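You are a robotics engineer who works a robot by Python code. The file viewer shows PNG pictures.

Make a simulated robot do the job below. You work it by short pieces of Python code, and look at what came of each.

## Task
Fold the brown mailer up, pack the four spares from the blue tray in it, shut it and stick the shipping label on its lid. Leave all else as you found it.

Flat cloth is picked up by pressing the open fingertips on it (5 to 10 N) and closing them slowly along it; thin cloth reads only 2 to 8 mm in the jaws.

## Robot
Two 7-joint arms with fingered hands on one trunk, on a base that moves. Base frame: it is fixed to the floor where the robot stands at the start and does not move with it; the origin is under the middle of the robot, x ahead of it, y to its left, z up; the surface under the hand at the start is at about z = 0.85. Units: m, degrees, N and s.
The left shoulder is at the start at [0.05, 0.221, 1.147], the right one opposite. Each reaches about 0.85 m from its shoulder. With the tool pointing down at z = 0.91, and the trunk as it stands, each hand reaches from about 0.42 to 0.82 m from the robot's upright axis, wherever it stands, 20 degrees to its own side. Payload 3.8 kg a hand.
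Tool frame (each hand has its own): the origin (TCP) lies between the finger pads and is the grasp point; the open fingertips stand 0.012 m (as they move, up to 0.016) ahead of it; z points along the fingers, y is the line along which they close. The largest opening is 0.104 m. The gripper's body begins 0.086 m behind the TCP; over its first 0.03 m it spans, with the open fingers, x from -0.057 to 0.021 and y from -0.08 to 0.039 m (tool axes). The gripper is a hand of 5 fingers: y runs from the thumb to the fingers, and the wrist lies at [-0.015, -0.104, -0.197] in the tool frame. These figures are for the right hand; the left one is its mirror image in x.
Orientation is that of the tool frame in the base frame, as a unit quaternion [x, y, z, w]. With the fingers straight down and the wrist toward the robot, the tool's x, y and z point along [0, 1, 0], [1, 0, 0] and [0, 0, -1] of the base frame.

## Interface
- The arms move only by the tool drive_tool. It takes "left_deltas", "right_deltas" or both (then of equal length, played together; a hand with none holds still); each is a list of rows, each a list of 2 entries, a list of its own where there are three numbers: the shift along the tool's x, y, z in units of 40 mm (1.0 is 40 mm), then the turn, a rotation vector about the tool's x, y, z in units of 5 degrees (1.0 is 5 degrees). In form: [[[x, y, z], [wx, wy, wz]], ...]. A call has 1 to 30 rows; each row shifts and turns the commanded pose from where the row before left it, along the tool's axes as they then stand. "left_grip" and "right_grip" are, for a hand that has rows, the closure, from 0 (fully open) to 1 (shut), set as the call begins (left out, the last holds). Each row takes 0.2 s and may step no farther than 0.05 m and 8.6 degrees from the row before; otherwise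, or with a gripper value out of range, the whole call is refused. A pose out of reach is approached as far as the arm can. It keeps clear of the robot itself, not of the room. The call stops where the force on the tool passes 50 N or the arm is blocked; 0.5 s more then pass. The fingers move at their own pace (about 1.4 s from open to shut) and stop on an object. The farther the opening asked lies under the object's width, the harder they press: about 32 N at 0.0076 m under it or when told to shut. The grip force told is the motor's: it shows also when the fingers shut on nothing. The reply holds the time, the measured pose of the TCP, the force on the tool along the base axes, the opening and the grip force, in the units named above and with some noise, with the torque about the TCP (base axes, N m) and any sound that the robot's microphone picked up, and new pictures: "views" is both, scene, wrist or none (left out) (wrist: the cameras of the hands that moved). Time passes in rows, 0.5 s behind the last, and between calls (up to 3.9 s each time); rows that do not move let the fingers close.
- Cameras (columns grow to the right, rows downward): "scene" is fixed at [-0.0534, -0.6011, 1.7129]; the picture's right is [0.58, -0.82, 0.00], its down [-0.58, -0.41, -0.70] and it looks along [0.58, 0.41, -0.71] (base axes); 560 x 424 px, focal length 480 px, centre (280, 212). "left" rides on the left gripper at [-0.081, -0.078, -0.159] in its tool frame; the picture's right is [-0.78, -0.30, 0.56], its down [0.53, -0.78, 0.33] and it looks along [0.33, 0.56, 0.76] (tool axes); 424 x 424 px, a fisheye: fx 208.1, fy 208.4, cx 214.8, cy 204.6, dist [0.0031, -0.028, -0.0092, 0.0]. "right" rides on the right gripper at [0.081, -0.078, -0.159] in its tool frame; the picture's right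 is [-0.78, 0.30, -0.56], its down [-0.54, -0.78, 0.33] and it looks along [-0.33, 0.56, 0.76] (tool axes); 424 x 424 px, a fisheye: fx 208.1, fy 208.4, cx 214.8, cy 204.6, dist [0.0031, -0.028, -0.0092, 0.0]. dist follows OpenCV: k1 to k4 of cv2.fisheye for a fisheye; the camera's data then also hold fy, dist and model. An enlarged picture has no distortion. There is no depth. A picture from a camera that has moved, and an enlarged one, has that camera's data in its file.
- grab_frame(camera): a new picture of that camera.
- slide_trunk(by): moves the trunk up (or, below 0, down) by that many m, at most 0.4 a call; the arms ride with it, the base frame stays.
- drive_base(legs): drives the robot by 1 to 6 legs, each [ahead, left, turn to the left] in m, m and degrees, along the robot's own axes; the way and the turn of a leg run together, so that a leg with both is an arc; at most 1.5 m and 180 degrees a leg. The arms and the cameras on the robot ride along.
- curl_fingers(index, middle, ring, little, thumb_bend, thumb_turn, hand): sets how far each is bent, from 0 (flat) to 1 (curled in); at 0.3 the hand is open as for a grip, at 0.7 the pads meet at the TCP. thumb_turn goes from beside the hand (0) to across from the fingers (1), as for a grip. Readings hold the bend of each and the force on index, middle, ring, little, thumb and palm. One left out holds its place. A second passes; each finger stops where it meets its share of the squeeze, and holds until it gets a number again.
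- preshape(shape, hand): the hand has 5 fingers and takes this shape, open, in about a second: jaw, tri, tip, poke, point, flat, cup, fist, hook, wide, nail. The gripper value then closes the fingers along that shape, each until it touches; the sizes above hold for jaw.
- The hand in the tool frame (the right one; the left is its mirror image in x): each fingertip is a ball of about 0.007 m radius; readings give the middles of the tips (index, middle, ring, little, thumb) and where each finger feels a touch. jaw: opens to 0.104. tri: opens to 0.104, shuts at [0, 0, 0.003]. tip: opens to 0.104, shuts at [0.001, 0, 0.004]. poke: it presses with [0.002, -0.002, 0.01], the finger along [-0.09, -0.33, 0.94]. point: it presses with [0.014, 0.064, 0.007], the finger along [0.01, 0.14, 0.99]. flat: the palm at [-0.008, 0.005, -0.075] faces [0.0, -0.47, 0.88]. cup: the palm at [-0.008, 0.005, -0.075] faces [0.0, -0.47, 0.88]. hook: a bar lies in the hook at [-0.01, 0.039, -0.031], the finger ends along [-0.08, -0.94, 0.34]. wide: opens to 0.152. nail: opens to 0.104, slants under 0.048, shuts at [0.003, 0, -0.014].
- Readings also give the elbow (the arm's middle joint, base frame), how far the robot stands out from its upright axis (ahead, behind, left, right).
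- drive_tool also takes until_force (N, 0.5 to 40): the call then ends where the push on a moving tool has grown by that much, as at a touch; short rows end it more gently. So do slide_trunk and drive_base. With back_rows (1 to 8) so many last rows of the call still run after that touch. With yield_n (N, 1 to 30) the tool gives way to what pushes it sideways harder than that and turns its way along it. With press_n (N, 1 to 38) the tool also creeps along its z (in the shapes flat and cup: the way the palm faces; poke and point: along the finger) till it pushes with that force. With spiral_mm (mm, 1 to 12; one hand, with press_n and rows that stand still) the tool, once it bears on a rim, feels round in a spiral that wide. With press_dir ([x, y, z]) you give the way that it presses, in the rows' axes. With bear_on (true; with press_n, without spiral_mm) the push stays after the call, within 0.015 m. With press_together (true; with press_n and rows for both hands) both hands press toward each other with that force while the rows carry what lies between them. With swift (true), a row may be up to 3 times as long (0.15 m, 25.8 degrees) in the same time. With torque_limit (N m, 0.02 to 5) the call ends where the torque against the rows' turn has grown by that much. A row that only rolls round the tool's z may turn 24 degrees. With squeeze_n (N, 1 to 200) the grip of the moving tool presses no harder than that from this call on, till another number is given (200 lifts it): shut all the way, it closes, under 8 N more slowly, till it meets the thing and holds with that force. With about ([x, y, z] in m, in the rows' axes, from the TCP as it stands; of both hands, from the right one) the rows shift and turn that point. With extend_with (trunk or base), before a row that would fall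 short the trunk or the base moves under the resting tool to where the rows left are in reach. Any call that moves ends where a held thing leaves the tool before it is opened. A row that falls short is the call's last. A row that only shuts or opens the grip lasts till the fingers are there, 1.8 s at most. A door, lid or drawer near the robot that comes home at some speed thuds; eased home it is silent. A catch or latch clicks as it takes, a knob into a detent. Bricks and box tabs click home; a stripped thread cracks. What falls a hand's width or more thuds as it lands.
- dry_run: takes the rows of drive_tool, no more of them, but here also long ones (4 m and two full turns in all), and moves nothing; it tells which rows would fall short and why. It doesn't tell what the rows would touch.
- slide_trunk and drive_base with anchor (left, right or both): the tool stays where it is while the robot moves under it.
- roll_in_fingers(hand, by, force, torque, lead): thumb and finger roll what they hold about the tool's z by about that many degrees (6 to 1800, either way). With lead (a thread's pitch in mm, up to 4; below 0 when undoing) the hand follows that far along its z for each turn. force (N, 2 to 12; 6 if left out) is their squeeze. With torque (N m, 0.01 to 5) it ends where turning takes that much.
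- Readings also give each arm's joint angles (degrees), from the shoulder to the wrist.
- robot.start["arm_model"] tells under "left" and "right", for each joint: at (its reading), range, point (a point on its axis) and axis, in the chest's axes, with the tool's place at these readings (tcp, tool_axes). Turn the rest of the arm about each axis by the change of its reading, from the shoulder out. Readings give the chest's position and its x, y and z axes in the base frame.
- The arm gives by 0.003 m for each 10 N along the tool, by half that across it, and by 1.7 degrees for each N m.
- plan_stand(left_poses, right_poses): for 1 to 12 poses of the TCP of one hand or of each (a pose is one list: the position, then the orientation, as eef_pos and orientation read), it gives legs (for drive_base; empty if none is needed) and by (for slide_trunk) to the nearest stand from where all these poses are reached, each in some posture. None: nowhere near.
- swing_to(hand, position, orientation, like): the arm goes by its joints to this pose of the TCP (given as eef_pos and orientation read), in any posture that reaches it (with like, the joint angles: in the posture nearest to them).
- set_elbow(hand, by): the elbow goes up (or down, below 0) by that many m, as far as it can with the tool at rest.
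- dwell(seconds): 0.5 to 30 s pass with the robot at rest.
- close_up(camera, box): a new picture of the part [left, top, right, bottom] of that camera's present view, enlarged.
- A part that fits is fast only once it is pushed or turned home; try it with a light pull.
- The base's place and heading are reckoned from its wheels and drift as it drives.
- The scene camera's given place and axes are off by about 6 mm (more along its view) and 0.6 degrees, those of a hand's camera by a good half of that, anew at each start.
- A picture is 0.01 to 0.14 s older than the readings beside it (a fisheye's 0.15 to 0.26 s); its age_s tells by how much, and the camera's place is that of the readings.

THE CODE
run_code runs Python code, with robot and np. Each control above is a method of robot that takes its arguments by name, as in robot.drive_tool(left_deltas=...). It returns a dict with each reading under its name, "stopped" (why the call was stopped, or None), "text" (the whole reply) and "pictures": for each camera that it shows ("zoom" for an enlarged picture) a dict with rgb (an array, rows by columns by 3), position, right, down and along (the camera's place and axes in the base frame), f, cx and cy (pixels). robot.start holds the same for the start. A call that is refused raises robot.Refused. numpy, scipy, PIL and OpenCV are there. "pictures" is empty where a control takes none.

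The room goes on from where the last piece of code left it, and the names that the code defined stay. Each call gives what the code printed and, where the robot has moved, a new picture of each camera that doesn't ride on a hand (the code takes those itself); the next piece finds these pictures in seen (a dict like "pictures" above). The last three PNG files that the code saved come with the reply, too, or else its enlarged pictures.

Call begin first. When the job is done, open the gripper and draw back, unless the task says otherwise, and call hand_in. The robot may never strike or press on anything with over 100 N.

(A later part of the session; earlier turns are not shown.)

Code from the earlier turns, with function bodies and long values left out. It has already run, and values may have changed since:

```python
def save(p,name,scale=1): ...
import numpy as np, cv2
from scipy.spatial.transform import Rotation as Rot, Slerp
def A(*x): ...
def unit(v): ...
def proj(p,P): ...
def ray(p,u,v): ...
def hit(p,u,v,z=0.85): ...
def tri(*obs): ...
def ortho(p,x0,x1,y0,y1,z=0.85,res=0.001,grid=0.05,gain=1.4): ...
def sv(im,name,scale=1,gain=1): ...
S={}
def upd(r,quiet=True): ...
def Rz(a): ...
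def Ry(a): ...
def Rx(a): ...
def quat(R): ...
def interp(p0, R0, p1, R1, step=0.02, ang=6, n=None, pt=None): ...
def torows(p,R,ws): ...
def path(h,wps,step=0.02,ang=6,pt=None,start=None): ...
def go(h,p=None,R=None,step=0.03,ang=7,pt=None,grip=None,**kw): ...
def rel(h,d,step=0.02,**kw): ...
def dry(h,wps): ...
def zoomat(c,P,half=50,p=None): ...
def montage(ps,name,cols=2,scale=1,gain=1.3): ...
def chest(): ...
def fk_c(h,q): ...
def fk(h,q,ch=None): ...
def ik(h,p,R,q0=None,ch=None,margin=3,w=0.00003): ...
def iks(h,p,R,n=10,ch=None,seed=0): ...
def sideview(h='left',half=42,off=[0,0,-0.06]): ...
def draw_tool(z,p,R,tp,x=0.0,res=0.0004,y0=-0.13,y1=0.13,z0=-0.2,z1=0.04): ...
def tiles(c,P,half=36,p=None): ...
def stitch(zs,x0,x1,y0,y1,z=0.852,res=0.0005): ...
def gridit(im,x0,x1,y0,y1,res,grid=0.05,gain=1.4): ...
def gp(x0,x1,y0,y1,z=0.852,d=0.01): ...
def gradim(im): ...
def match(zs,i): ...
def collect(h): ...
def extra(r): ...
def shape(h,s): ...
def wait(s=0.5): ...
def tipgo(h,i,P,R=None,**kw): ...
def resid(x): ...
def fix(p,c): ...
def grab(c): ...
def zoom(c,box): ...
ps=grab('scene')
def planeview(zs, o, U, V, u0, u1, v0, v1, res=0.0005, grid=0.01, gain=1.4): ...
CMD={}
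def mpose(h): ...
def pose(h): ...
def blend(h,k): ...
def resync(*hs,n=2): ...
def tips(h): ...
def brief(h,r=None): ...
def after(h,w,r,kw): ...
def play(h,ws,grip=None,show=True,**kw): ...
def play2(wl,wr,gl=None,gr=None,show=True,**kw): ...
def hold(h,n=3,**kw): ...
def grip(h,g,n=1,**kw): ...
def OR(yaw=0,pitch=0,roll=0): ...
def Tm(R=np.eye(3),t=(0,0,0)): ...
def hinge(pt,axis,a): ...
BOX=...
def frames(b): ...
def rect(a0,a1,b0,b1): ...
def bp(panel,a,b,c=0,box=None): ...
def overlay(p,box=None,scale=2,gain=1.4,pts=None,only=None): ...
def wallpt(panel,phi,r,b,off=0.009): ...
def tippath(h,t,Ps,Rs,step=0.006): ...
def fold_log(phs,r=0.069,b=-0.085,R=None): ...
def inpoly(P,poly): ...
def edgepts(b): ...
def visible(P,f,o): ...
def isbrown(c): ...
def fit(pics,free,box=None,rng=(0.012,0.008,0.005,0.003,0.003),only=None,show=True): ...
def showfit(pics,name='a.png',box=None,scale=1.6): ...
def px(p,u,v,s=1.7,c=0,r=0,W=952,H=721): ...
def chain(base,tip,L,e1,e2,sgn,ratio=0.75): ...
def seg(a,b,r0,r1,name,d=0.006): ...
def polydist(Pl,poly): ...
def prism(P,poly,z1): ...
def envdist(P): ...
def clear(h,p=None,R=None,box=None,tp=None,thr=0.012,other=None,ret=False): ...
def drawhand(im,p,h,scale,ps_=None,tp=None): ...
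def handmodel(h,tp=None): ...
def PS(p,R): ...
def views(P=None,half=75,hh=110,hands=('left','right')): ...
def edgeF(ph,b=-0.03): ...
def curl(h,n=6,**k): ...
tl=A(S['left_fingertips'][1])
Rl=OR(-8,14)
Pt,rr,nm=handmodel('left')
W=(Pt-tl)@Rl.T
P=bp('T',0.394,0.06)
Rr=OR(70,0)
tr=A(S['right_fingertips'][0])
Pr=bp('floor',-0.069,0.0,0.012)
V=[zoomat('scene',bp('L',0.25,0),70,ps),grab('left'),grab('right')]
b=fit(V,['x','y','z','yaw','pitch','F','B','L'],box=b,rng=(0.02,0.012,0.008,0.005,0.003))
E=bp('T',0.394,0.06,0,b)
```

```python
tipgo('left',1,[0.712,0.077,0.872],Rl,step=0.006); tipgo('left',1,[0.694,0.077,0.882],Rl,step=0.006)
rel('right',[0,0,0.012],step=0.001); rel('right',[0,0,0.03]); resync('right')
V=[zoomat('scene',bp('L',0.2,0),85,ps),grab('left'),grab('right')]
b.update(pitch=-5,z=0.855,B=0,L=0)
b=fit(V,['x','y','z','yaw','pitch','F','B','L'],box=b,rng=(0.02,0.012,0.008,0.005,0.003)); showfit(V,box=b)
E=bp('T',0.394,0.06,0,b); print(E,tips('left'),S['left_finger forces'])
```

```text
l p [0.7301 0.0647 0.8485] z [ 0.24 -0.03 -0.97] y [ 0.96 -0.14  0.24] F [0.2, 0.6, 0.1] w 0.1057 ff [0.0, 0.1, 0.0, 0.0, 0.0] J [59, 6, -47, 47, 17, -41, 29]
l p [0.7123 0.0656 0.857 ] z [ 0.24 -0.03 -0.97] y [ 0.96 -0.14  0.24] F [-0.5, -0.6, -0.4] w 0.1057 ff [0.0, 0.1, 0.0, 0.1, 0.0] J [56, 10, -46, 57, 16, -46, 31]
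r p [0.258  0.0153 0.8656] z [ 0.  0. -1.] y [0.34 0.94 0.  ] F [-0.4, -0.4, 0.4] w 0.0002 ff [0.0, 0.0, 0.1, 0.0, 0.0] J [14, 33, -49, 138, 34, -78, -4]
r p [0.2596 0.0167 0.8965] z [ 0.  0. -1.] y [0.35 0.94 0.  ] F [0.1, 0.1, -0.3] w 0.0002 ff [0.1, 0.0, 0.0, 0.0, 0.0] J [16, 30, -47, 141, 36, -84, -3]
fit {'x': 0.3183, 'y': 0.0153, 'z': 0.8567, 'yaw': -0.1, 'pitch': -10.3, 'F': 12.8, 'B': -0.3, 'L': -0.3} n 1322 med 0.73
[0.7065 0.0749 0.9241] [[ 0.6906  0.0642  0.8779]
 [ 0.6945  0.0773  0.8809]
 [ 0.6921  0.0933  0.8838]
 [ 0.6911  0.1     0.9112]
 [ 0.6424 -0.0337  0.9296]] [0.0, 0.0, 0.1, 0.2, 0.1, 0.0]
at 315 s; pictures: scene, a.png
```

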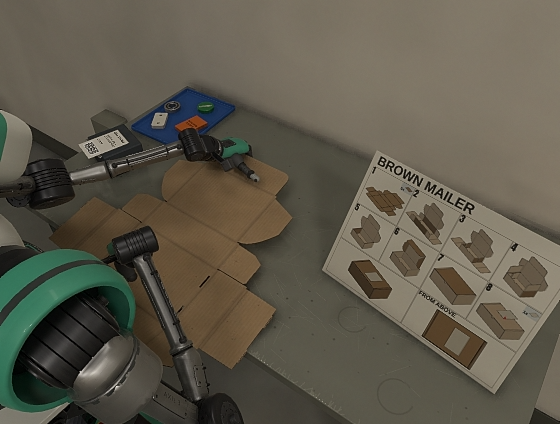

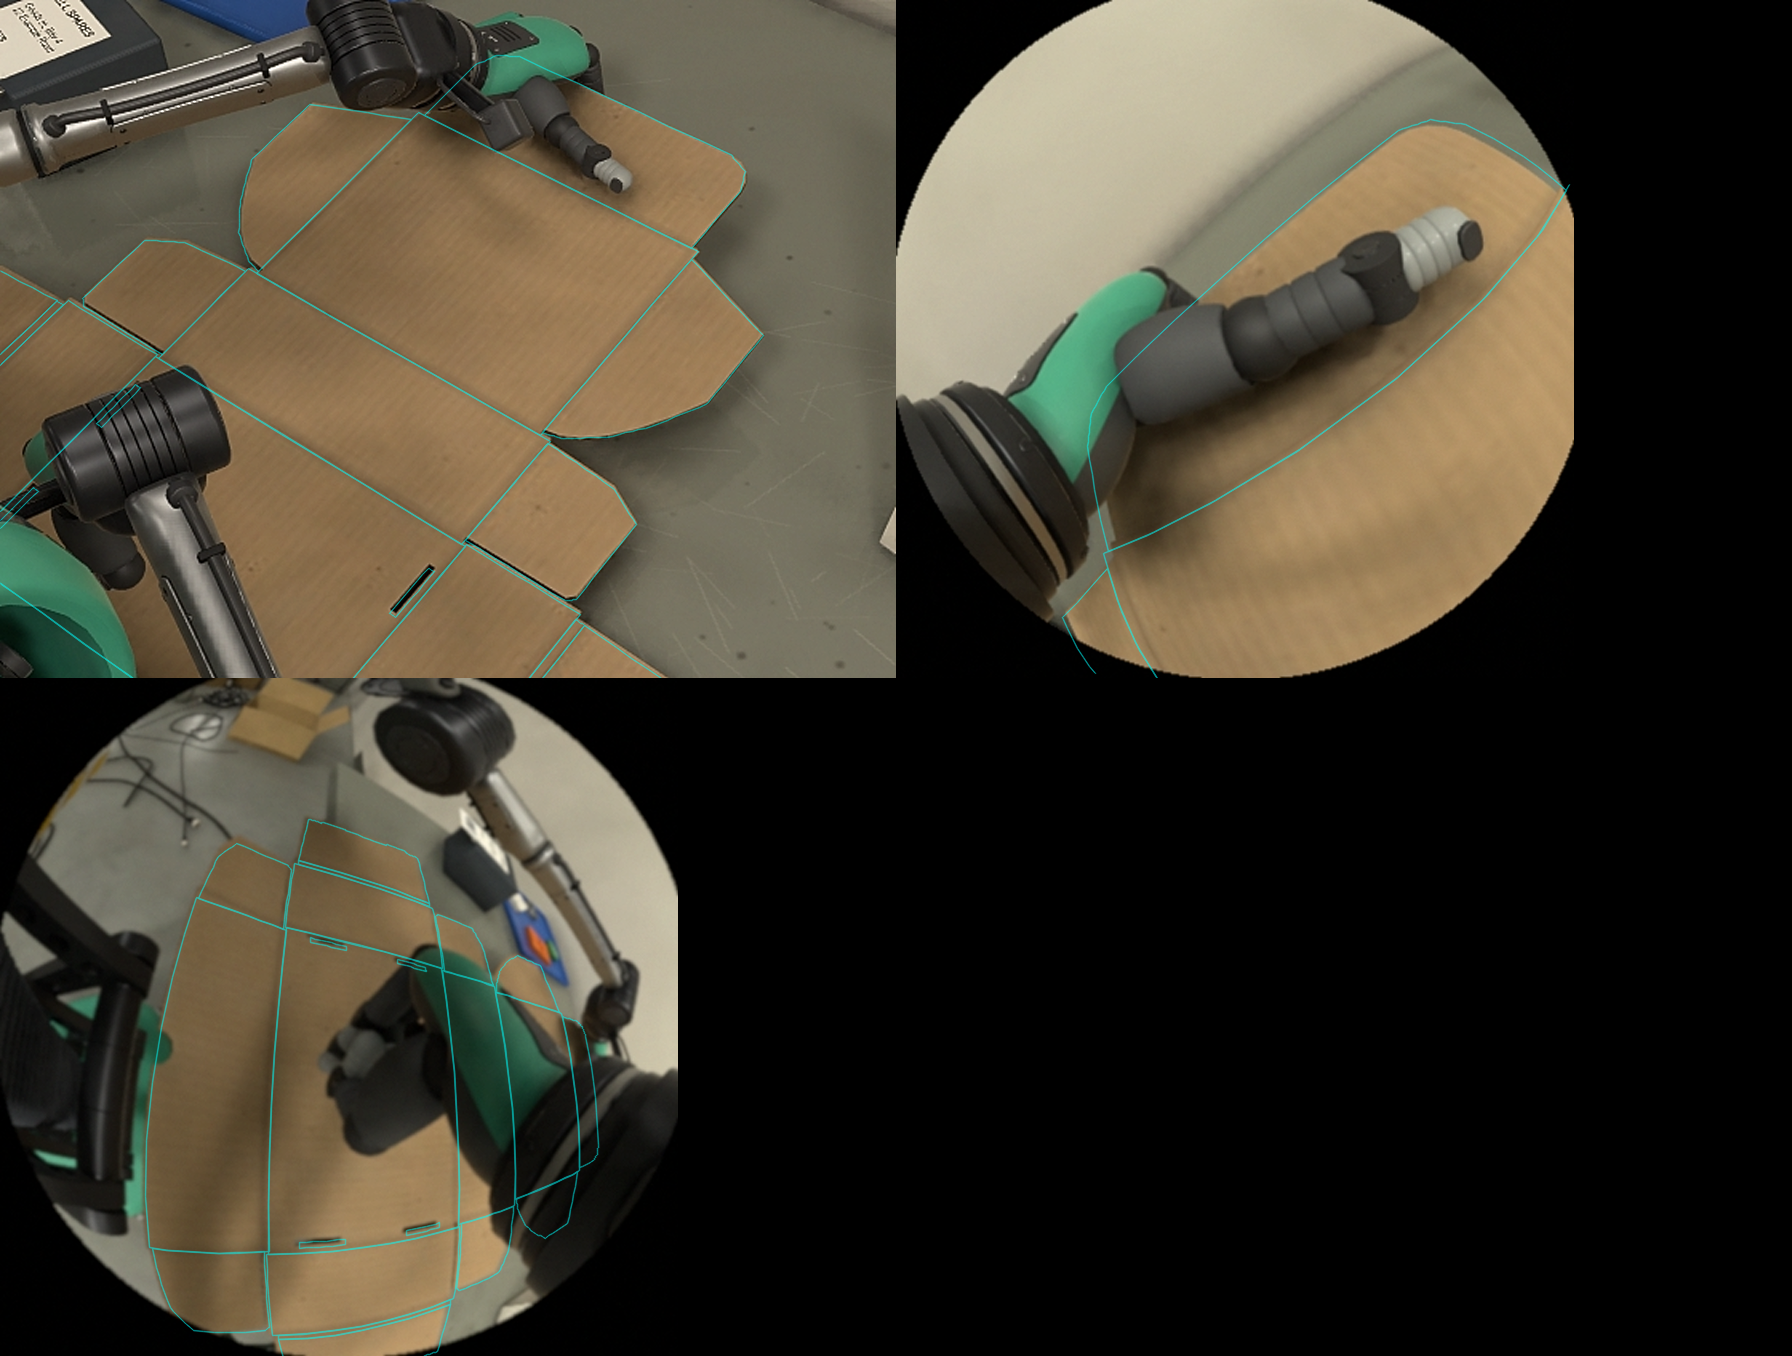

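```python
BOX.update(x=0.319,y=0.0153,yaw=0,F=15)
Pr=bp('floor',0.035,-0.005,0.03)
tipgo('right',0,Pr,Rr,step=0.015)
hold('right',10,press_n=14,bear_on=True)
curl('left',little=0.85); print(S['left_fingertips'],S['left_finger forces'])
V=[zoomat('scene',bp('L',0.2,0),85,ps),grab('left'),grab('right')]
b=dict(BOX); b.update(B=7,L=3)
b=fit(V,['x','y','yaw','F','B','L'],box=b,rng=(0.02,0.012,0.008,0.005,0.003)); showfit(V,box=b)
E=bp('T',0.394,0.06,0,b); print(E,tips('left'),S['left_finger forces'])
```

```text
r p [0.3551 0.0124 0.8862] z [-0.  0. -1.] y [ 0.34  0.94 -0.  ] F [-0.2, 0.1, -0.5] w 0.0002 ff [0.0, 0.0, 0.0, 0.0, 0.0] J [26, 27, -42, 124, 46, -81, -12]
r p [0.3544 0.0028 0.8643] z [ 0.    0.01 -1.  ] y [0.34 0.94 0.01] F [0.2, 3.1, 12.0] w 0.0002 ff [13.2, 0.0, 0.0, 0.1, 0.0] J [22, 29, -41, 123, 46, -76, -15]
[[-0.0044, -0.0158, -0.0257], [0.0091, -0.0132, -0.0281], [0.0242, -0.0156, -0.0315], [0.0352, -0.0141, -0.0377], [-0.1081, -0.0361, -0.0841]] [0.0, 0.1, 0.0, 0.0, 0.0, 0.0]
fit {'x': 0.3186, 'y': 0.0136, 'yaw': -0.1, 'F': 20.9, 'B': 4.3, 'L': 6.1} n 1341 med 0.85
[0.7085 0.073  0.9005] [[ 0.6921  0.0631  0.8789]
 [ 0.696   0.0762  0.8819]
 [ 0.695   0.0916  0.8846]
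 [ 0.6965  0.1025  0.891 ]
 [ 0.6439 -0.0348  0.9306]] [0.0, 0.1, 0.0, 0.0, 0.0, 0.0]
at 328 s; pictures: scene, a.png
```

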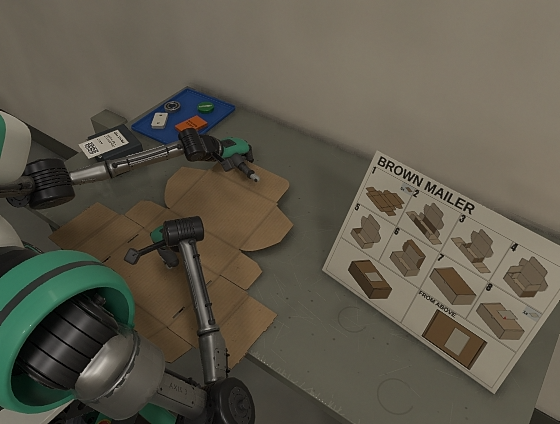

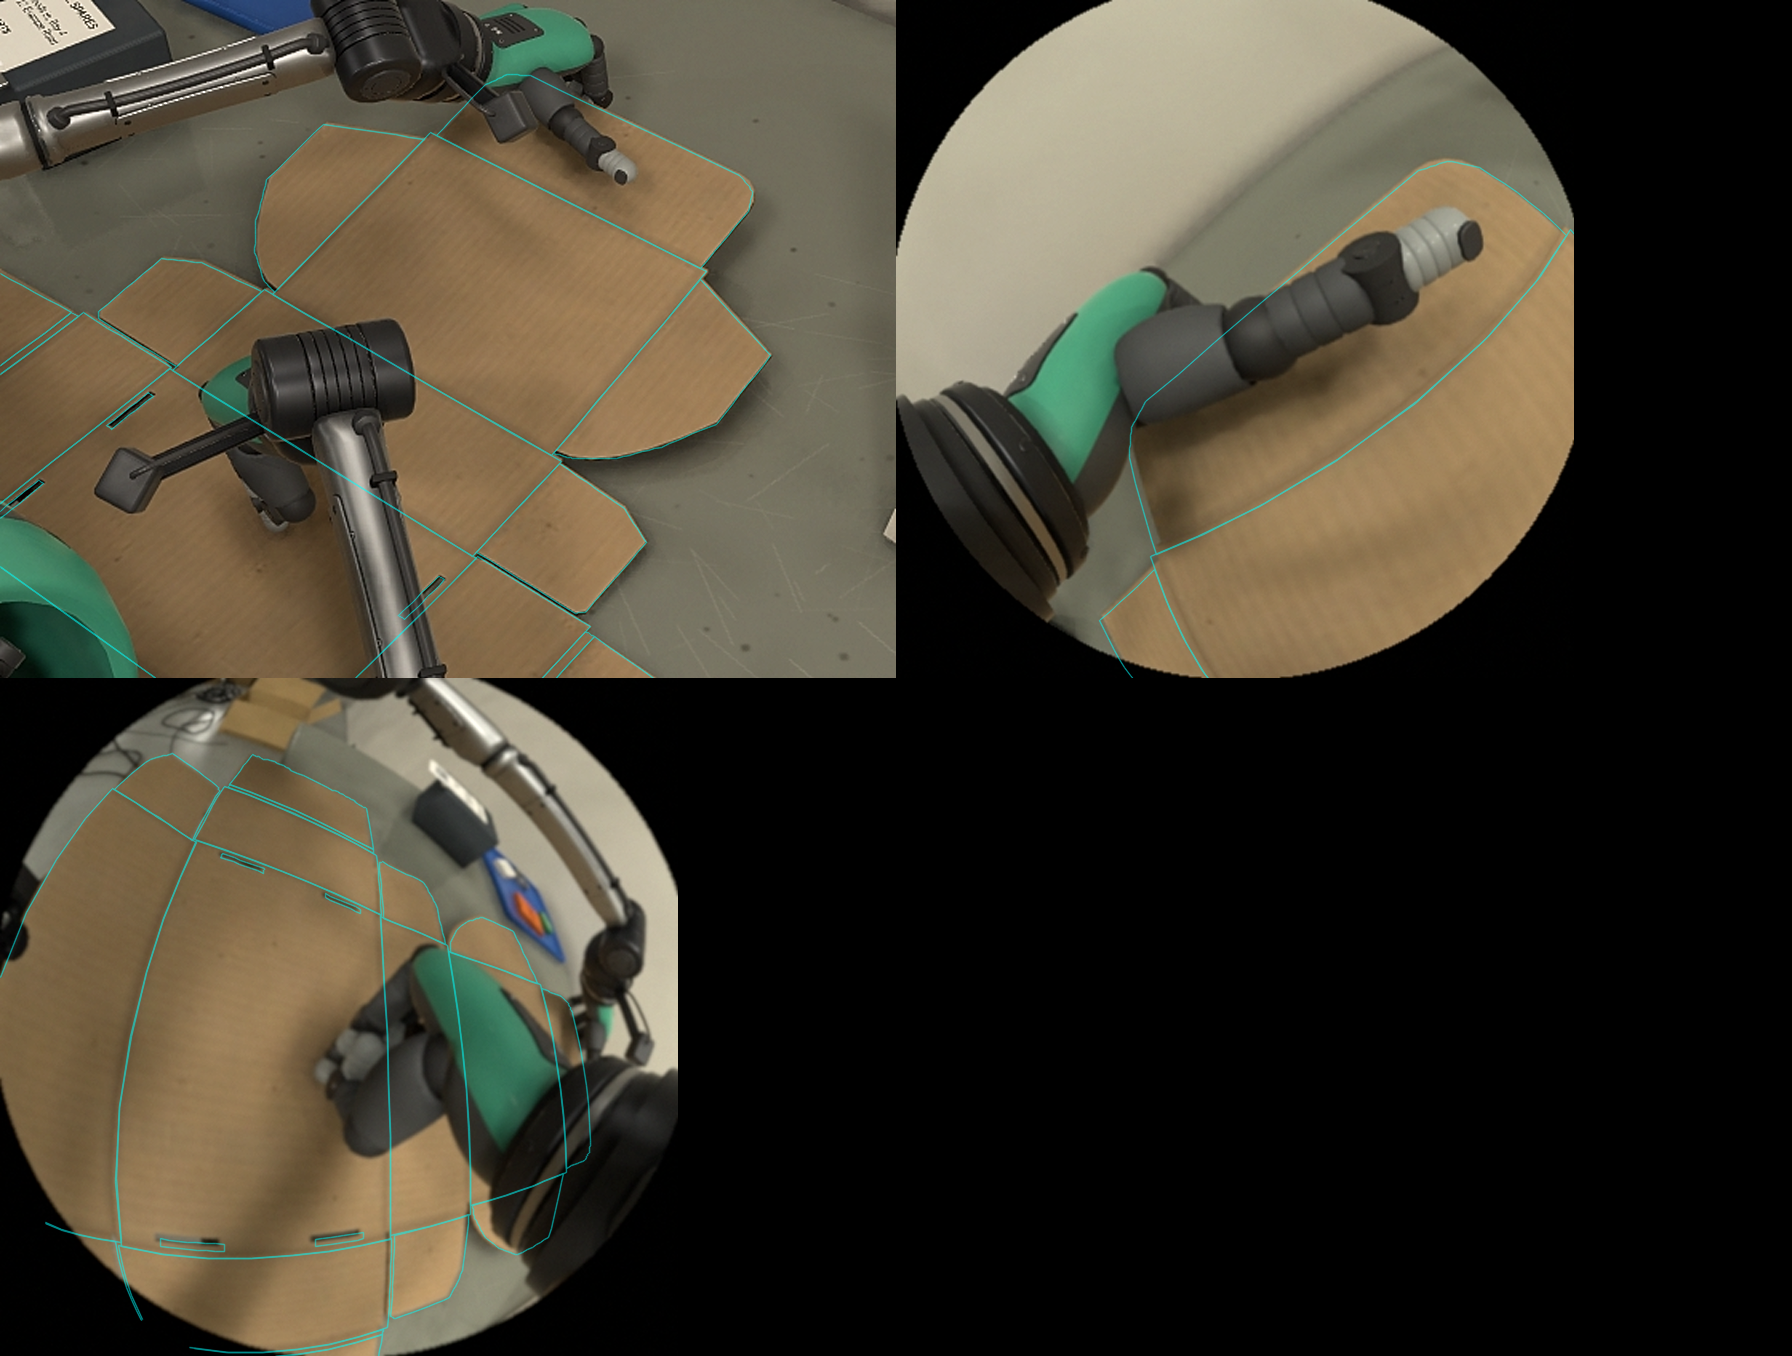

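```python
BOX.update(b)
tl=A(S['left_fingertips'][1])
def hookP(B,L,T,a=0.374,bb=0.06,off=0.013):
    bx=dict(BOX); bx.update(B=B,L=L,T=T); return bp('T',a,bb,-off,bx),bx
def hookmove(st0,st1,R0,R1,n=8):
    Ps=[];Rs=[]
    for s in np.linspace(0,1,n+1)[1:]:
        Ps.append(hookP(*(A(st0)+(A(st1)-A(st0))*s))[0]); Rs.append(R0@Rot.from_rotvec(Rot.from_matrix(R0.T@R1).as_rotvec()*s).as_matrix())
    play('left',tippath('left',tl,Ps,Rs,step=0.012))
    return hookP(*st1)[1]
bx=hookmove((4.3,6,0),(20,17,4),Rl,Rl)
V=[zoomat('scene',bp('L',0.2,0,0,bx),95,ps),grab('left'),grab('right')]
b=fit(V,['x','y','yaw','B','L','T'],box=bx,rng=(0.02,0.012,0.008,0.005,0.003)); showfit(V,box=b)
print(bp('T',0.394,0.06,0,b),tips('left')[1],S['left_finger forces'],S['right_force'])
```

```text
l p [0.6689 0.0592 0.9767] z [ 0.24 -0.03 -0.97] y [ 0.96 -0.13  0.24] F [0.7, -0.7, -0.5] w 0.1056 ff [0.1, 0.0, 0.0, 0.1, 0.0] J [57, 16, -44, 82, 18, -68, 34]
fit {'x': 0.3205, 'y': 0.0176, 'yaw': -0.2, 'B': 22.0, 'L': 15.8, 'T': 0.3} n 1352 med 0.76
[0.6591 0.0765 1.0255] [0.6507 0.0709 1.0007] [0.1, 0.0, 0.0, 0.1, 0.0, 0.1] [2.5, 4.6, 11.3]
at 332 s; pictures: scene, a.png
```

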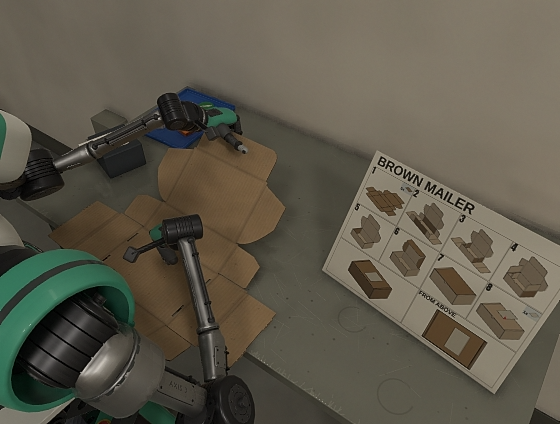

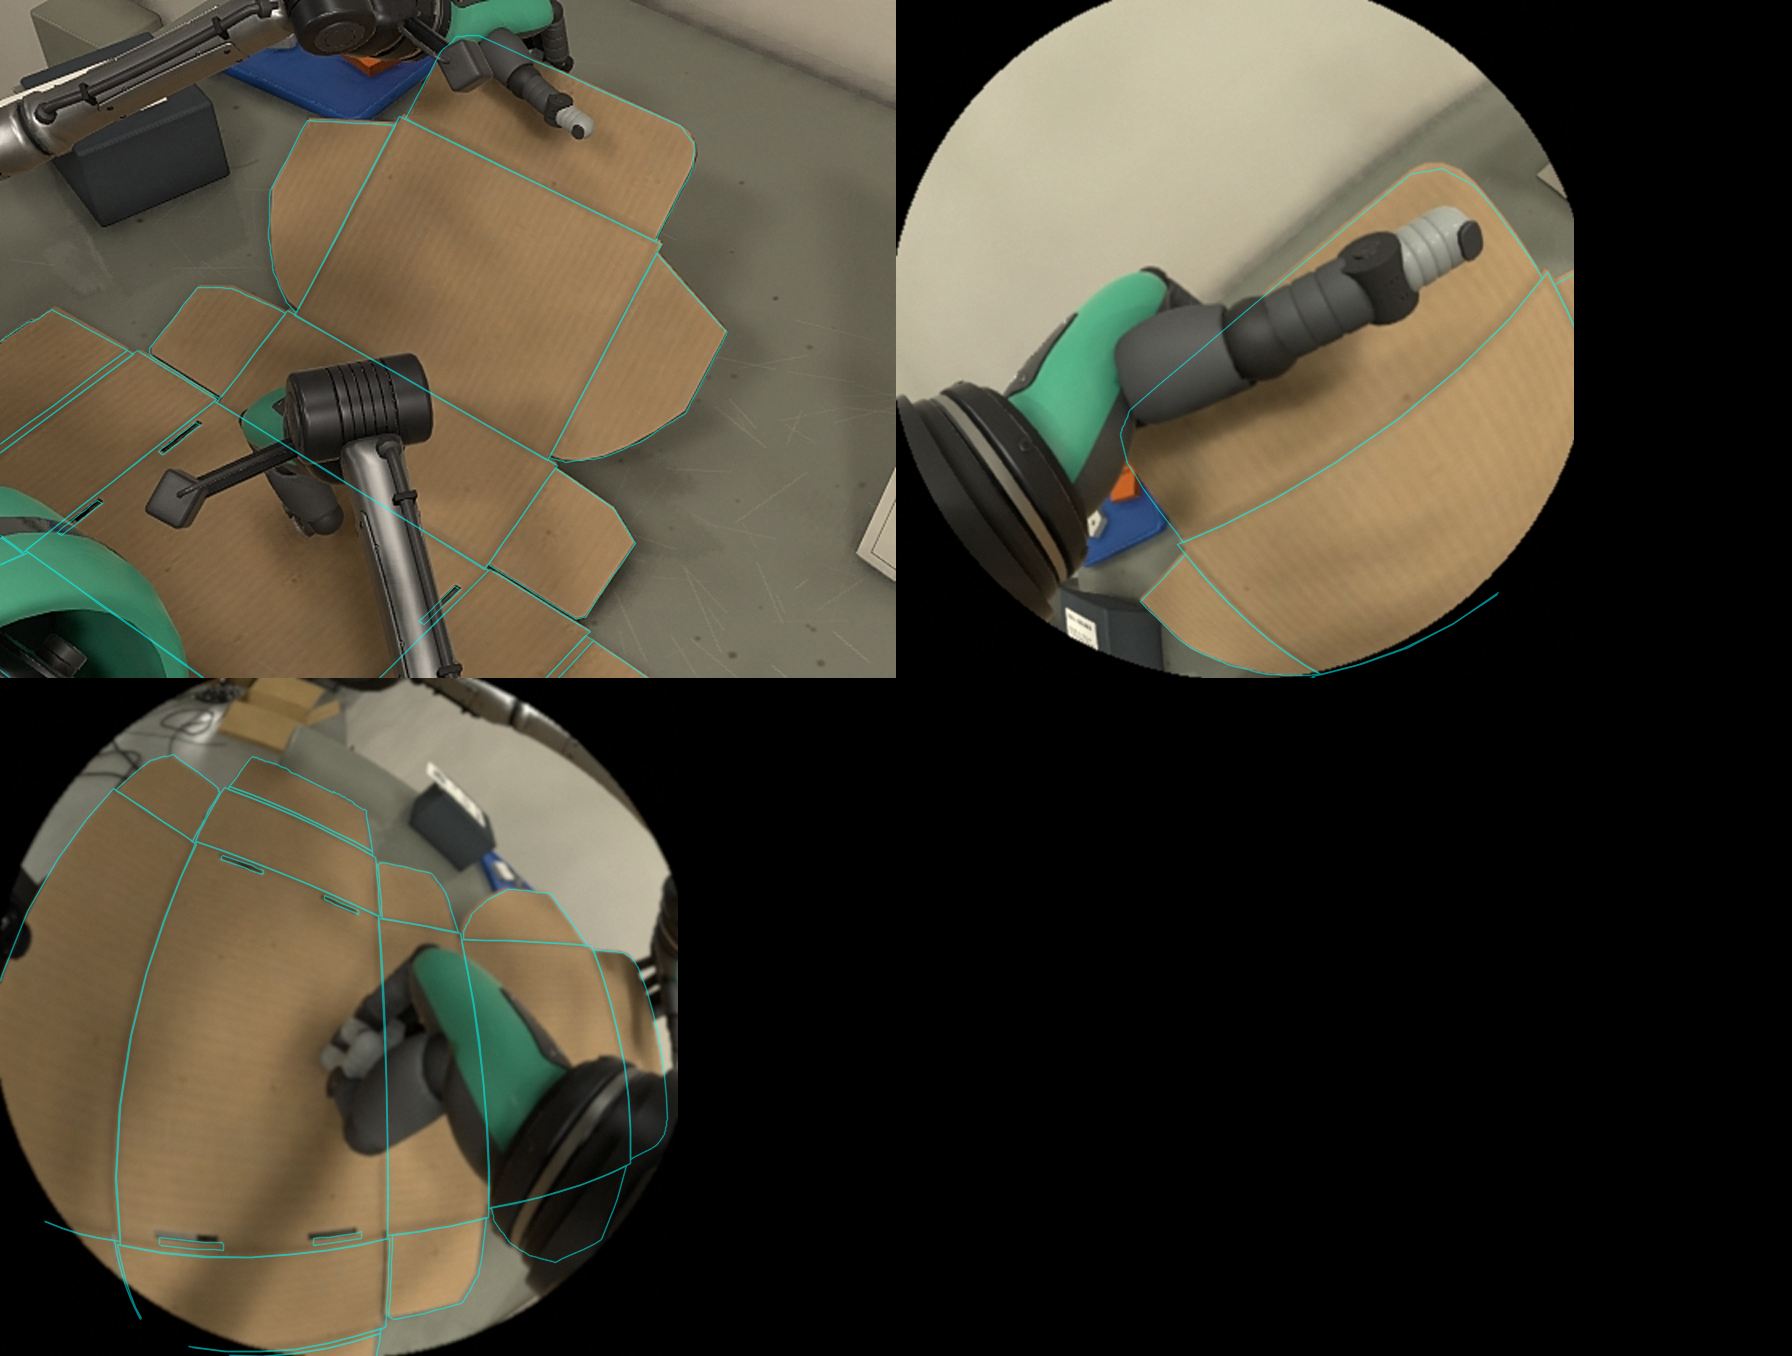

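```python
BOX.update(b)
def hookP(B,L,T,a=0.369,bb=0.055,off=0.013):
    bx=dict(BOX); bx.update(B=B,L=L,T=T); return bp('T',a,bb,-off,bx),bx
def st(bx):
    global V,b
    V=[zoomat('scene',bp('L',0.2,0,0,bx),100,ps),grab('left'),grab('right')]
    b=fit(V,['x','y','yaw','B','L','T'],box=bx,rng=(0.025,0.012,0.008,0.005,0.003)); showfit(V,box=b)
    Ti=np.linalg.inv(frames(b)['T']); print('tips in tuck frame',(tips('left')@Ti[:3,:3].T+Ti[:3,3])[:4],S['left_finger forces'],S['right_force'])
R2=OR(-15,12)
bx=hookmove((22,16,1),(42,19,1),Rl,R2); st(bx); BOX.update(b)
R3=OR(-25,12)
for s,R in [((60,20,1),R3),((80,20,1),OR(-35,10)),((95,20,1),OR(-45,10))]:
    print(s,hookP(*s)[0],dry('left',[(hookP(*s)[0]-R@tl,R)]))
```

```text
l p [0.5869 0.0588 1.059 ] z [ 0.21 -0.05 -0.98] y [ 0.94 -0.25  0.21] F [1.4, 0.4, 0.5] w 0.1046 ff [1.3, 0.0, 0.2, 0.0, 0.0] J [57, 22, -39, 103, 28, -84, 30]
fit {'x': 0.3166, 'y': 0.0133, 'yaw': 0.2, 'B': 43.8, 'L': 14.5, 'T': 4.5} n 1620 med 0.77
tips in tuck frame [[ 0.3652  0.0438 -0.0067]
 [ 0.3715  0.058  -0.0113]
 [ 0.3738  0.0735 -0.0107]
 [ 0.3829  0.0822 -0.0078]] [1.3, 0.0, 0.2, 0.0, 0.0, 0.0] [-0.1, 3.0, 12.8]
(60, 20, 1) [0.4842 0.0689 1.1243] every row is in reach
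left fingertips at the last pose, as now bent (base frame): [[0.474, 0.057, 1.121], [0.484, 0.069, 1.124], [0.487, 0.084, 1.126], [0.49, 0.092, 1.135], [0.403, -0.023, 1.174]]
(80, 20, 1) [0.3857 0.0686 1.1377] every row is in reach
left fingertips at the last pose, as now bent (base frame): [[0.374, 0.058, 1.134], [0.385, 0.068, 1.137], [0.391, 0.083, 1.139], [0.396, 0.09, 1.148], [0.292, -0.009, 1.188]]
(95, 20, 1) [0.312  0.0683 1.1251] left hand would fall short: row 1 (row 1: joint 4 at its end (1 is at the shoulder); short by 0.05 m and 5.0 degrees; the last pose is in reach with the trunk moved by -0.1 m; with extend_with the robot looks for a place from which the rows are in reach)
left fingertips at the last pose, as now bent (base frame): [[0.298, 0.06, 1.121], [0.312, 0.068, 1.124], [0.32, 0.081, 1.126], [0.326, 0.088, 1.135], [0.206, 0.009, 1.175]]
at 336 s; pictures: scene, a.png
```

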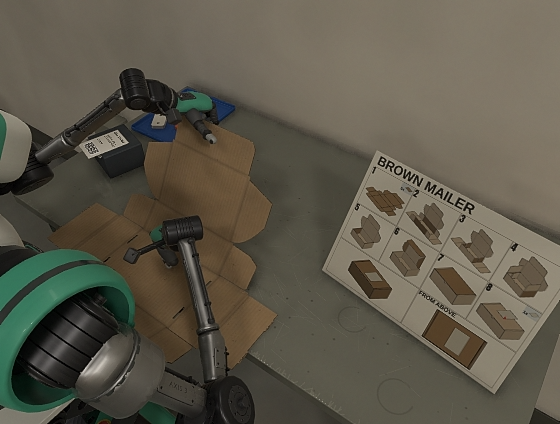

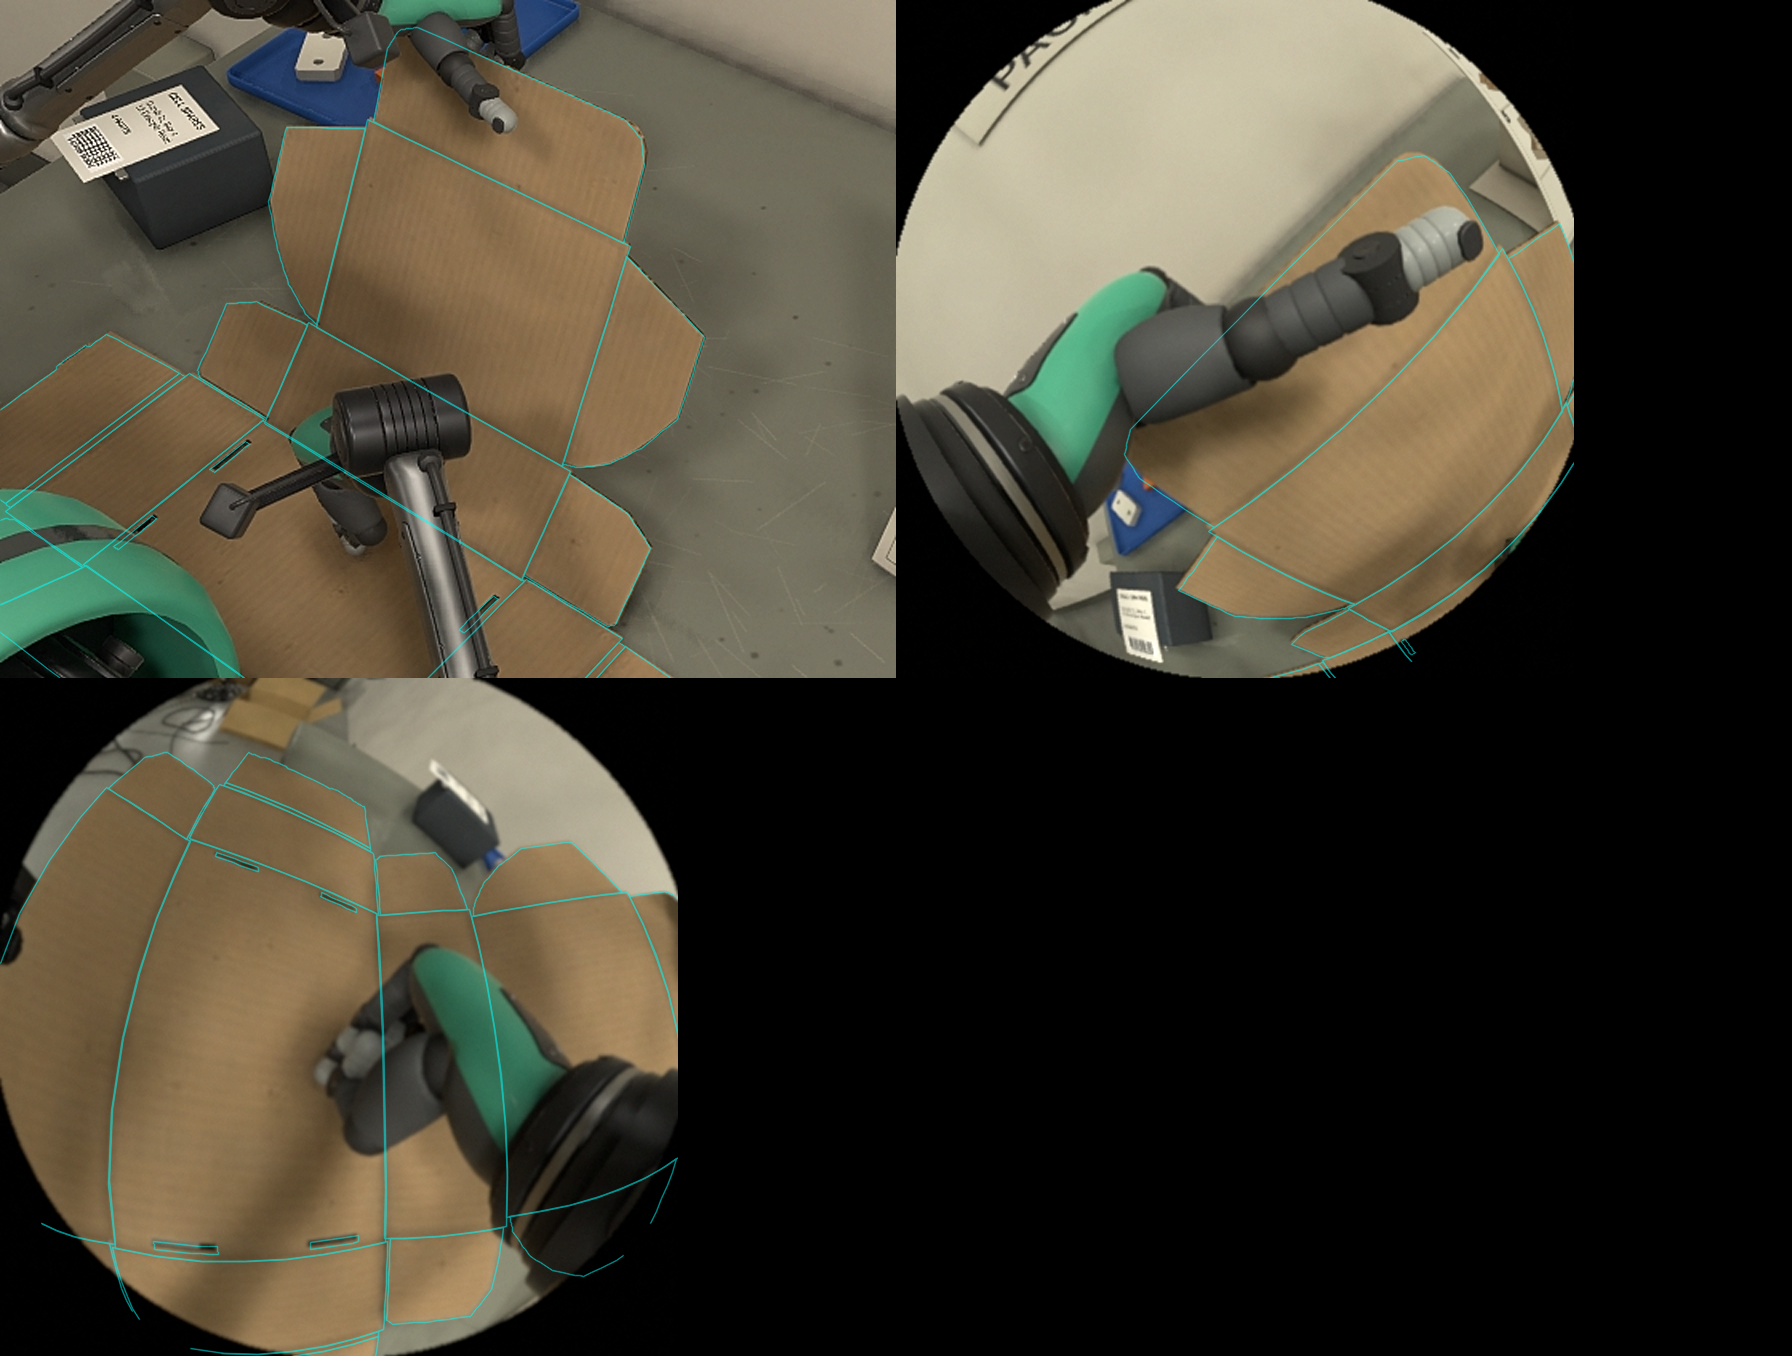

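```python
BOX.update(b)
pm,Rm=mpose('right'); tr=A(S['right_fingertips'][0]); tipP=pm+Rm@tr; print(tipP)
for B in (70,80,90,100):
    bx=hookP(B,15,4)[1]
    print(B,clear('right',pm,Rm,box=bx))
    for lean in (15,25):
        R=Ry(-lean)@Rm; print('   lean',lean,clear('right',tipP-R@tr,R,box=bx))
R=Ry(-20)@Rm; print(dry('right',[(tipP-R@tr,R)]))
```

```text
[ 0.3488 -0.0028  0.8608]
70 table:idx3 4 | floor:idx3 1 | B:lit2 9,lit1 9
   lean 15 table:idx3 4 | floor:idx3 1
   lean 25 table:idx3 4 | floor:idx3 1
80 table:idx3 4 | floor:idx3 1 | B:lit2 0,lit1 0,palm 7,ring1 8 | L:palm -2,lit1 -1,wrist 2,ring1 10 | T:wrist 10 | DR:wrist 1
   lean 15 table:idx3 4 | floor:idx3 1
   lean 25 table:idx3 4 | floor:idx3 1
90 table:idx3 4 | floor:idx3 1 | B:lit2 -8,lit1 -8,ring1 -1,palm 0 | L:wrist -33,palm -15,lit1 -7,flange -6 | T:wrist -13 | DR:wrist -35,flange 3
   lean 15 table:idx3 4 | floor:idx3 1 | B:lit2 4,lit1 4,ring1 11,ring2 11 | L:palm 2,lit1 4,lit2 10
   lean 25 table:idx3 4 | floor:idx3 1
100 table:idx3 4 | floor:idx3 1 | B:ring1 -9,lit2 -8,lit3 -8,ring2 -7 | L:wrist -36,flange -35,palm -16,mid1 -8 | T:wrist -24 | DR:wrist -36,flange -12,camarm 4
   lean 15 table:idx3 4 | floor:idx3 1 | B:lit2 -8,lit1 -8,ring1 2,ring2 2 | L:wrist -22,palm -16,lit1 -9,ring1 -4 | T:wrist -16 | DR:wrist -23,flange 11
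   lean 25 table:idx3 4 | floor:idx3 1 | B:lit2 1,lit1 1,ring2 9,ring1 9 | L:palm -2,lit1 -1,lit2 3,ring1 10 | DR:wrist 11
every row is in reach
right fingertips at the last pose, as now bent (base frame): [[0.348, -0.007, 0.851], [0.345, -0.007, 0.898], [0.355, -0.015, 0.911], [0.363, -0.021, 0.921], [0.334, -0.001, 0.888]]
at 336 s; pictures: scene
```

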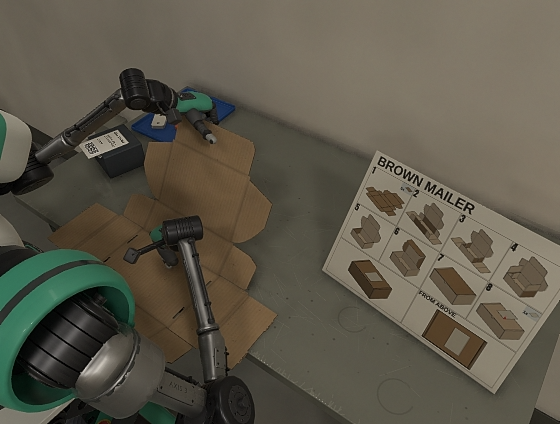

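```python
Rn=OR(25,14)
for B in (85,95): print(B,clear('right',tipP-Rn@tr,Rn,box=hookP(B,15,4)[1],thr=0.02))
print(dry('right',[(tipP-Rn@tr,Rn)]))
CMD['right']=mpose('right')
go('right',tipP-Rn@tr,Rn,pt=tr,ang=3)
hold('right',4,press_n=14,bear_on=True,press_dir=(Rn.T@A(0,0,-1)).tolist()); print(tips('right')[0])
R3=OR(-25,12); R4=OR(-38,8)
bx=hookmove((44,15,4),(65,15,4),R2,R3); st(bx); BOX.update(b)
print(dry('left',[(hookP(86,15,4)[0]-R4@tl,R4)]))
```

```text
85 table:idx3 4,idx2 19 | floor:idx3 1,idx2 17 | B:mid1 10,mid2 10,ring1 10,ring2 10 | L:ring1 16,mid1 18,lit1 18
95 table:idx3 4,idx2 19 | floor:idx3 1,idx2 17 | B:ring1 1,ring2 1,mid1 1,mid2 1 | L:ring1 -1,mid1 1,lit1 1,palm 3
every row is in reach
right fingertips at the last pose, as now bent (base frame): [[0.347, -0.007, 0.851], [0.346, -0.021, 0.896], [0.349, -0.038, 0.904], [0.351, -0.05, 0.91], [0.342, -0.007, 0.891]]
r p [ 0.3551 -0.0061  0.861 ] z [ 0.22  0.11 -0.97] y [0.88 0.41 0.24] F [-3.0, 0.8, 12.3] w 0.0002 ff [12.9, 0.1, 0.0, 0.1, 0.0] J [-4, 22, -40, 135, -7, -66, 24]
r p [ 0.3547 -0.0062  0.8608] z [ 0.22  0.11 -0.97] y [0.88 0.41 0.24] F [-2.0, 0.8, 13.7] w 0.0002 ff [13.9, 0.0, 0.0, 0.0, 0.1] J [-4, 22, -40, 135, -7, -66, 24]
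[ 0.3448 -0.0069  0.8609]
l p [0.4894 0.0541 1.1015] z [ 0.19 -0.09 -0.98] y [ 0.88 -0.41  0.21] F [0.4, 0.0, -0.2] w 0.1073 ff [0.0, 0.0, 0.0, 0.0, 0.1] J [55, 28, -34, 123, 40, -94, 30]
fit {'x': 0.3153, 'y': 0.0123, 'yaw': 0.2, 'B': 67.8, 'L': 12.5, 'T': 0.7} n 2014 med 0.8
tips in tuck frame [[ 0.3641  0.0471 -0.0129]
 [ 0.3664  0.0576 -0.0174]
 [ 0.3691  0.0728 -0.0202]
 [ 0.3788  0.0811 -0.0219]] [0.0, 0.0, 0.0, 0.0, 0.1, 0.0] [-3.2, 0.9, 14.3]
every row is in reach
left fingertips at the last pose, as now bent (base frame): [[0.361, 0.058, 1.136], [0.369, 0.067, 1.138], [0.376, 0.081, 1.141], [0.381, 0.088, 1.15], [0.273, -0.007, 1.191]]
at 345 s; pictures: scene, a.png
```

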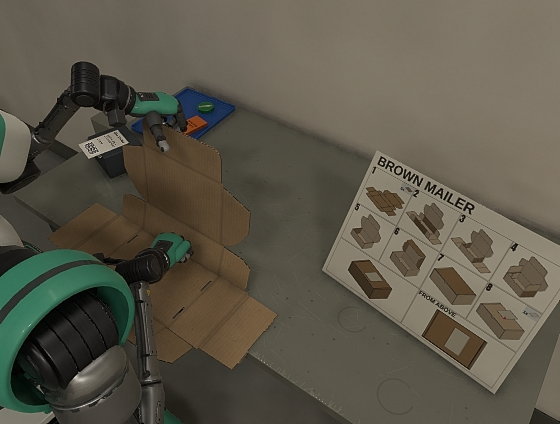

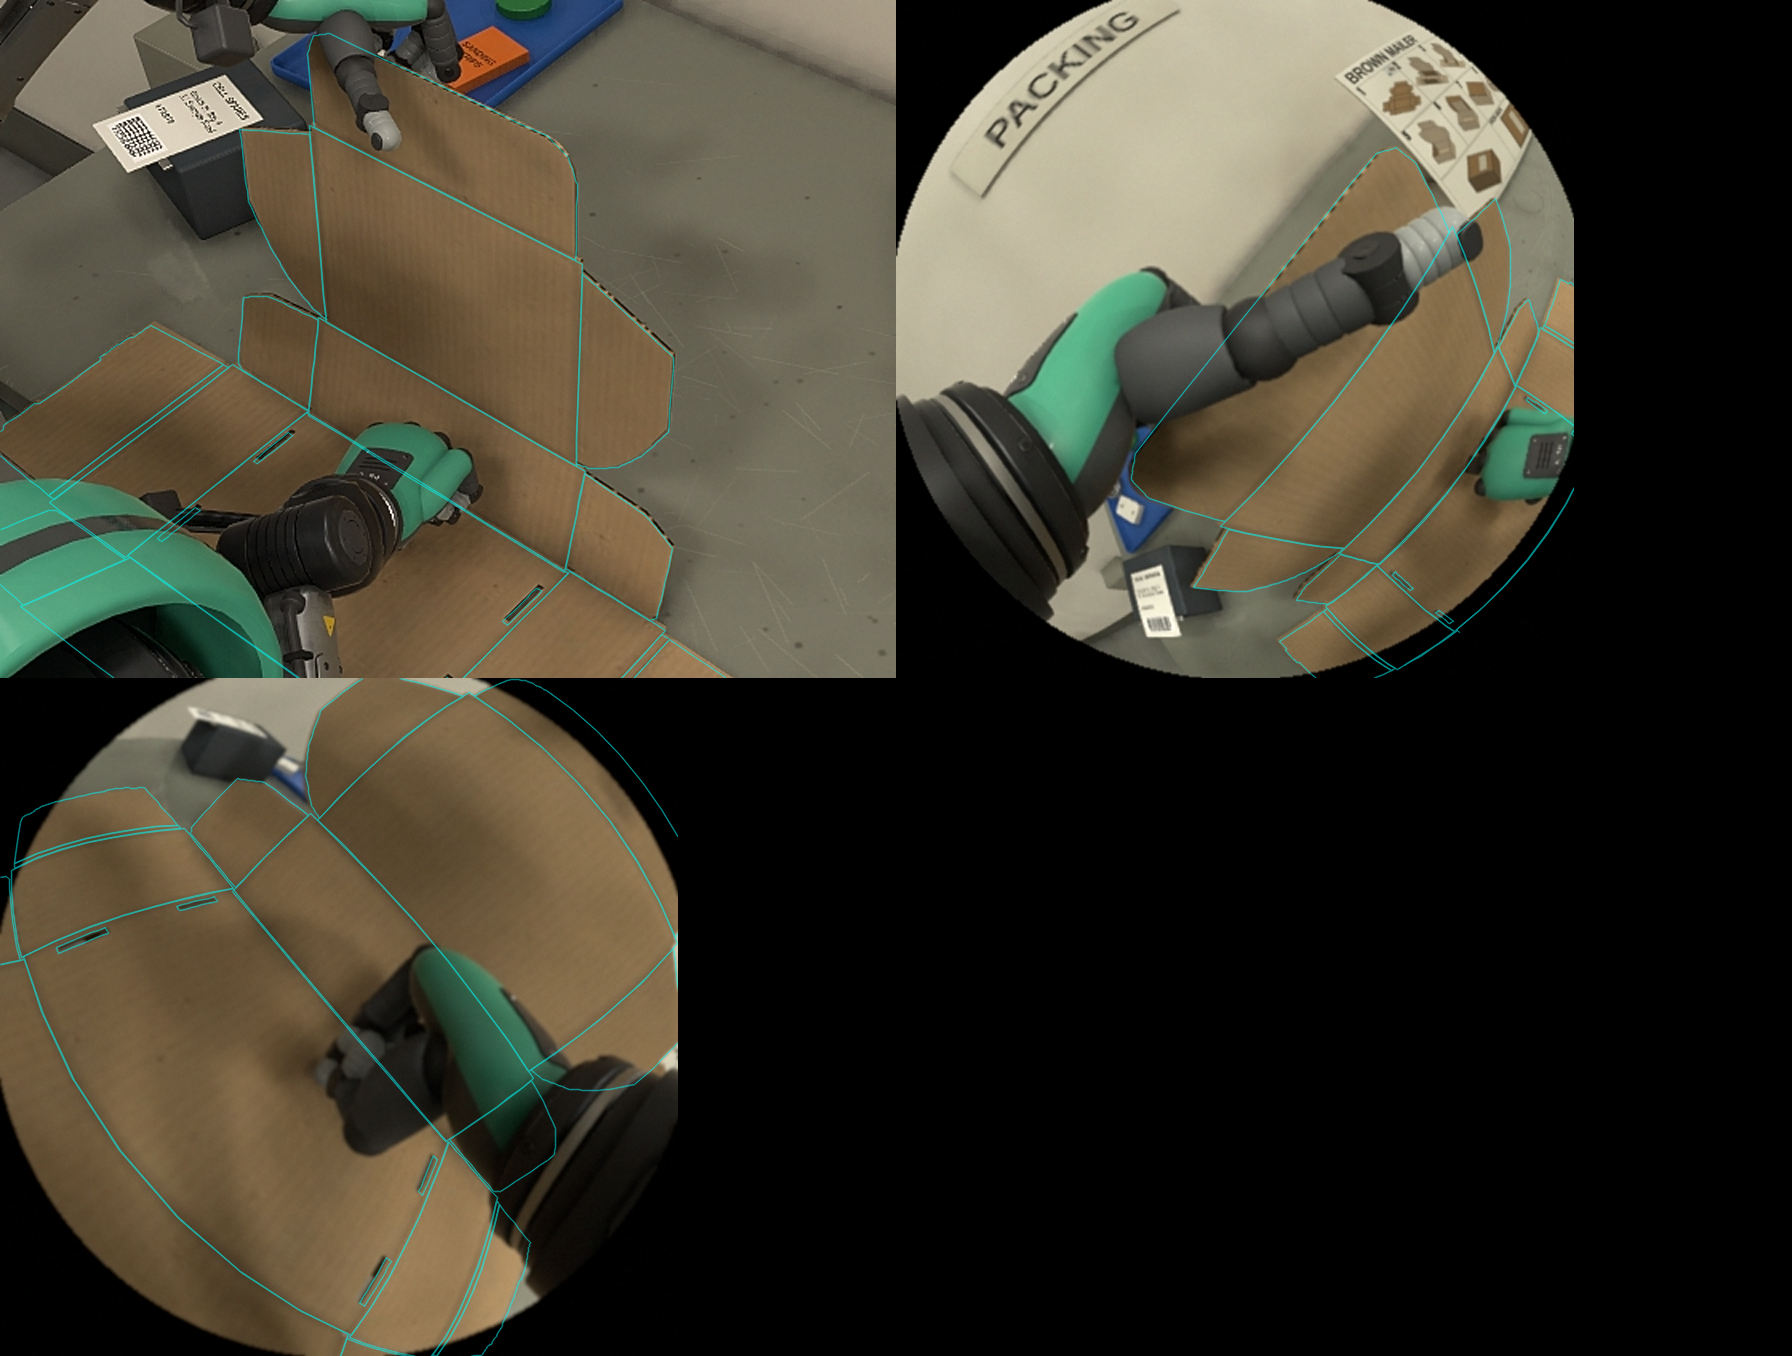

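```python
bx=hookmove((65,15,4),(86,14,3),R3,R4); st(bx); BOX.update(b); print(clear('right'))
bx=hookmove((86,14,3),(52,0,0),R4,R3,n=12); st(bx); BOX.update(b)
```

```text
l p [0.3816 0.0501 1.114 ] z [ 0.11 -0.09 -0.99] y [ 0.78 -0.61  0.14] F [1.0, 0.4, 0.8] w 0.1066 ff [0.8, 0.0, 0.0, 0.0, 0.0] J [55, 33, -31, 137, 56, -101, 32]
fit {'x': 0.3184, 'y': 0.0139, 'yaw': 0.1, 'B': 92.0, 'L': 8.2, 'T': 2.6} n 2036 med 0.95
tips in tuck frame [[ 0.3696  0.0431 -0.0109]
 [ 0.3689  0.0538 -0.0188]
 [ 0.3697  0.0677 -0.0258]
 [ 0.3776  0.0748 -0.0333]] [0.8, 0.0, 0.0, 0.0, 0.0, 0.0] [-4.9, -2.3, 15.5]
table:idx3 4 | floor:idx3 1 | B:mid1 8,mid2 8,ring1 8,ring2 8 | L:ring1 10
l p [0.599  0.0527 1.0457] z [ 0.19 -0.09 -0.98] y [ 0.89 -0.41  0.21] F [-0.1, -0.3, 0.4] w 0.1054 ff [0.0, 0.1, 0.0, 0.0, 0.0] J [58, 24, -39, 98, 38, -76, 20]
fit {'x': 0.3163, 'y': 0.0129, 'yaw': 0.2, 'B': 51.5, 'L': 0.7, 'T': 3.0} n 1694 med 0.88
tips in tuck frame [[ 0.3618  0.0437 -0.0126]
 [ 0.3687  0.0552 -0.018 ]
 [ 0.3723  0.0704 -0.0195]
 [ 0.3818  0.0787 -0.0168]] [0.0, 0.1, 0.0, 0.0, 0.0, 0.0] [-3.3, -0.5, 13.6]
at 354 s; pictures: scene, a.png
```

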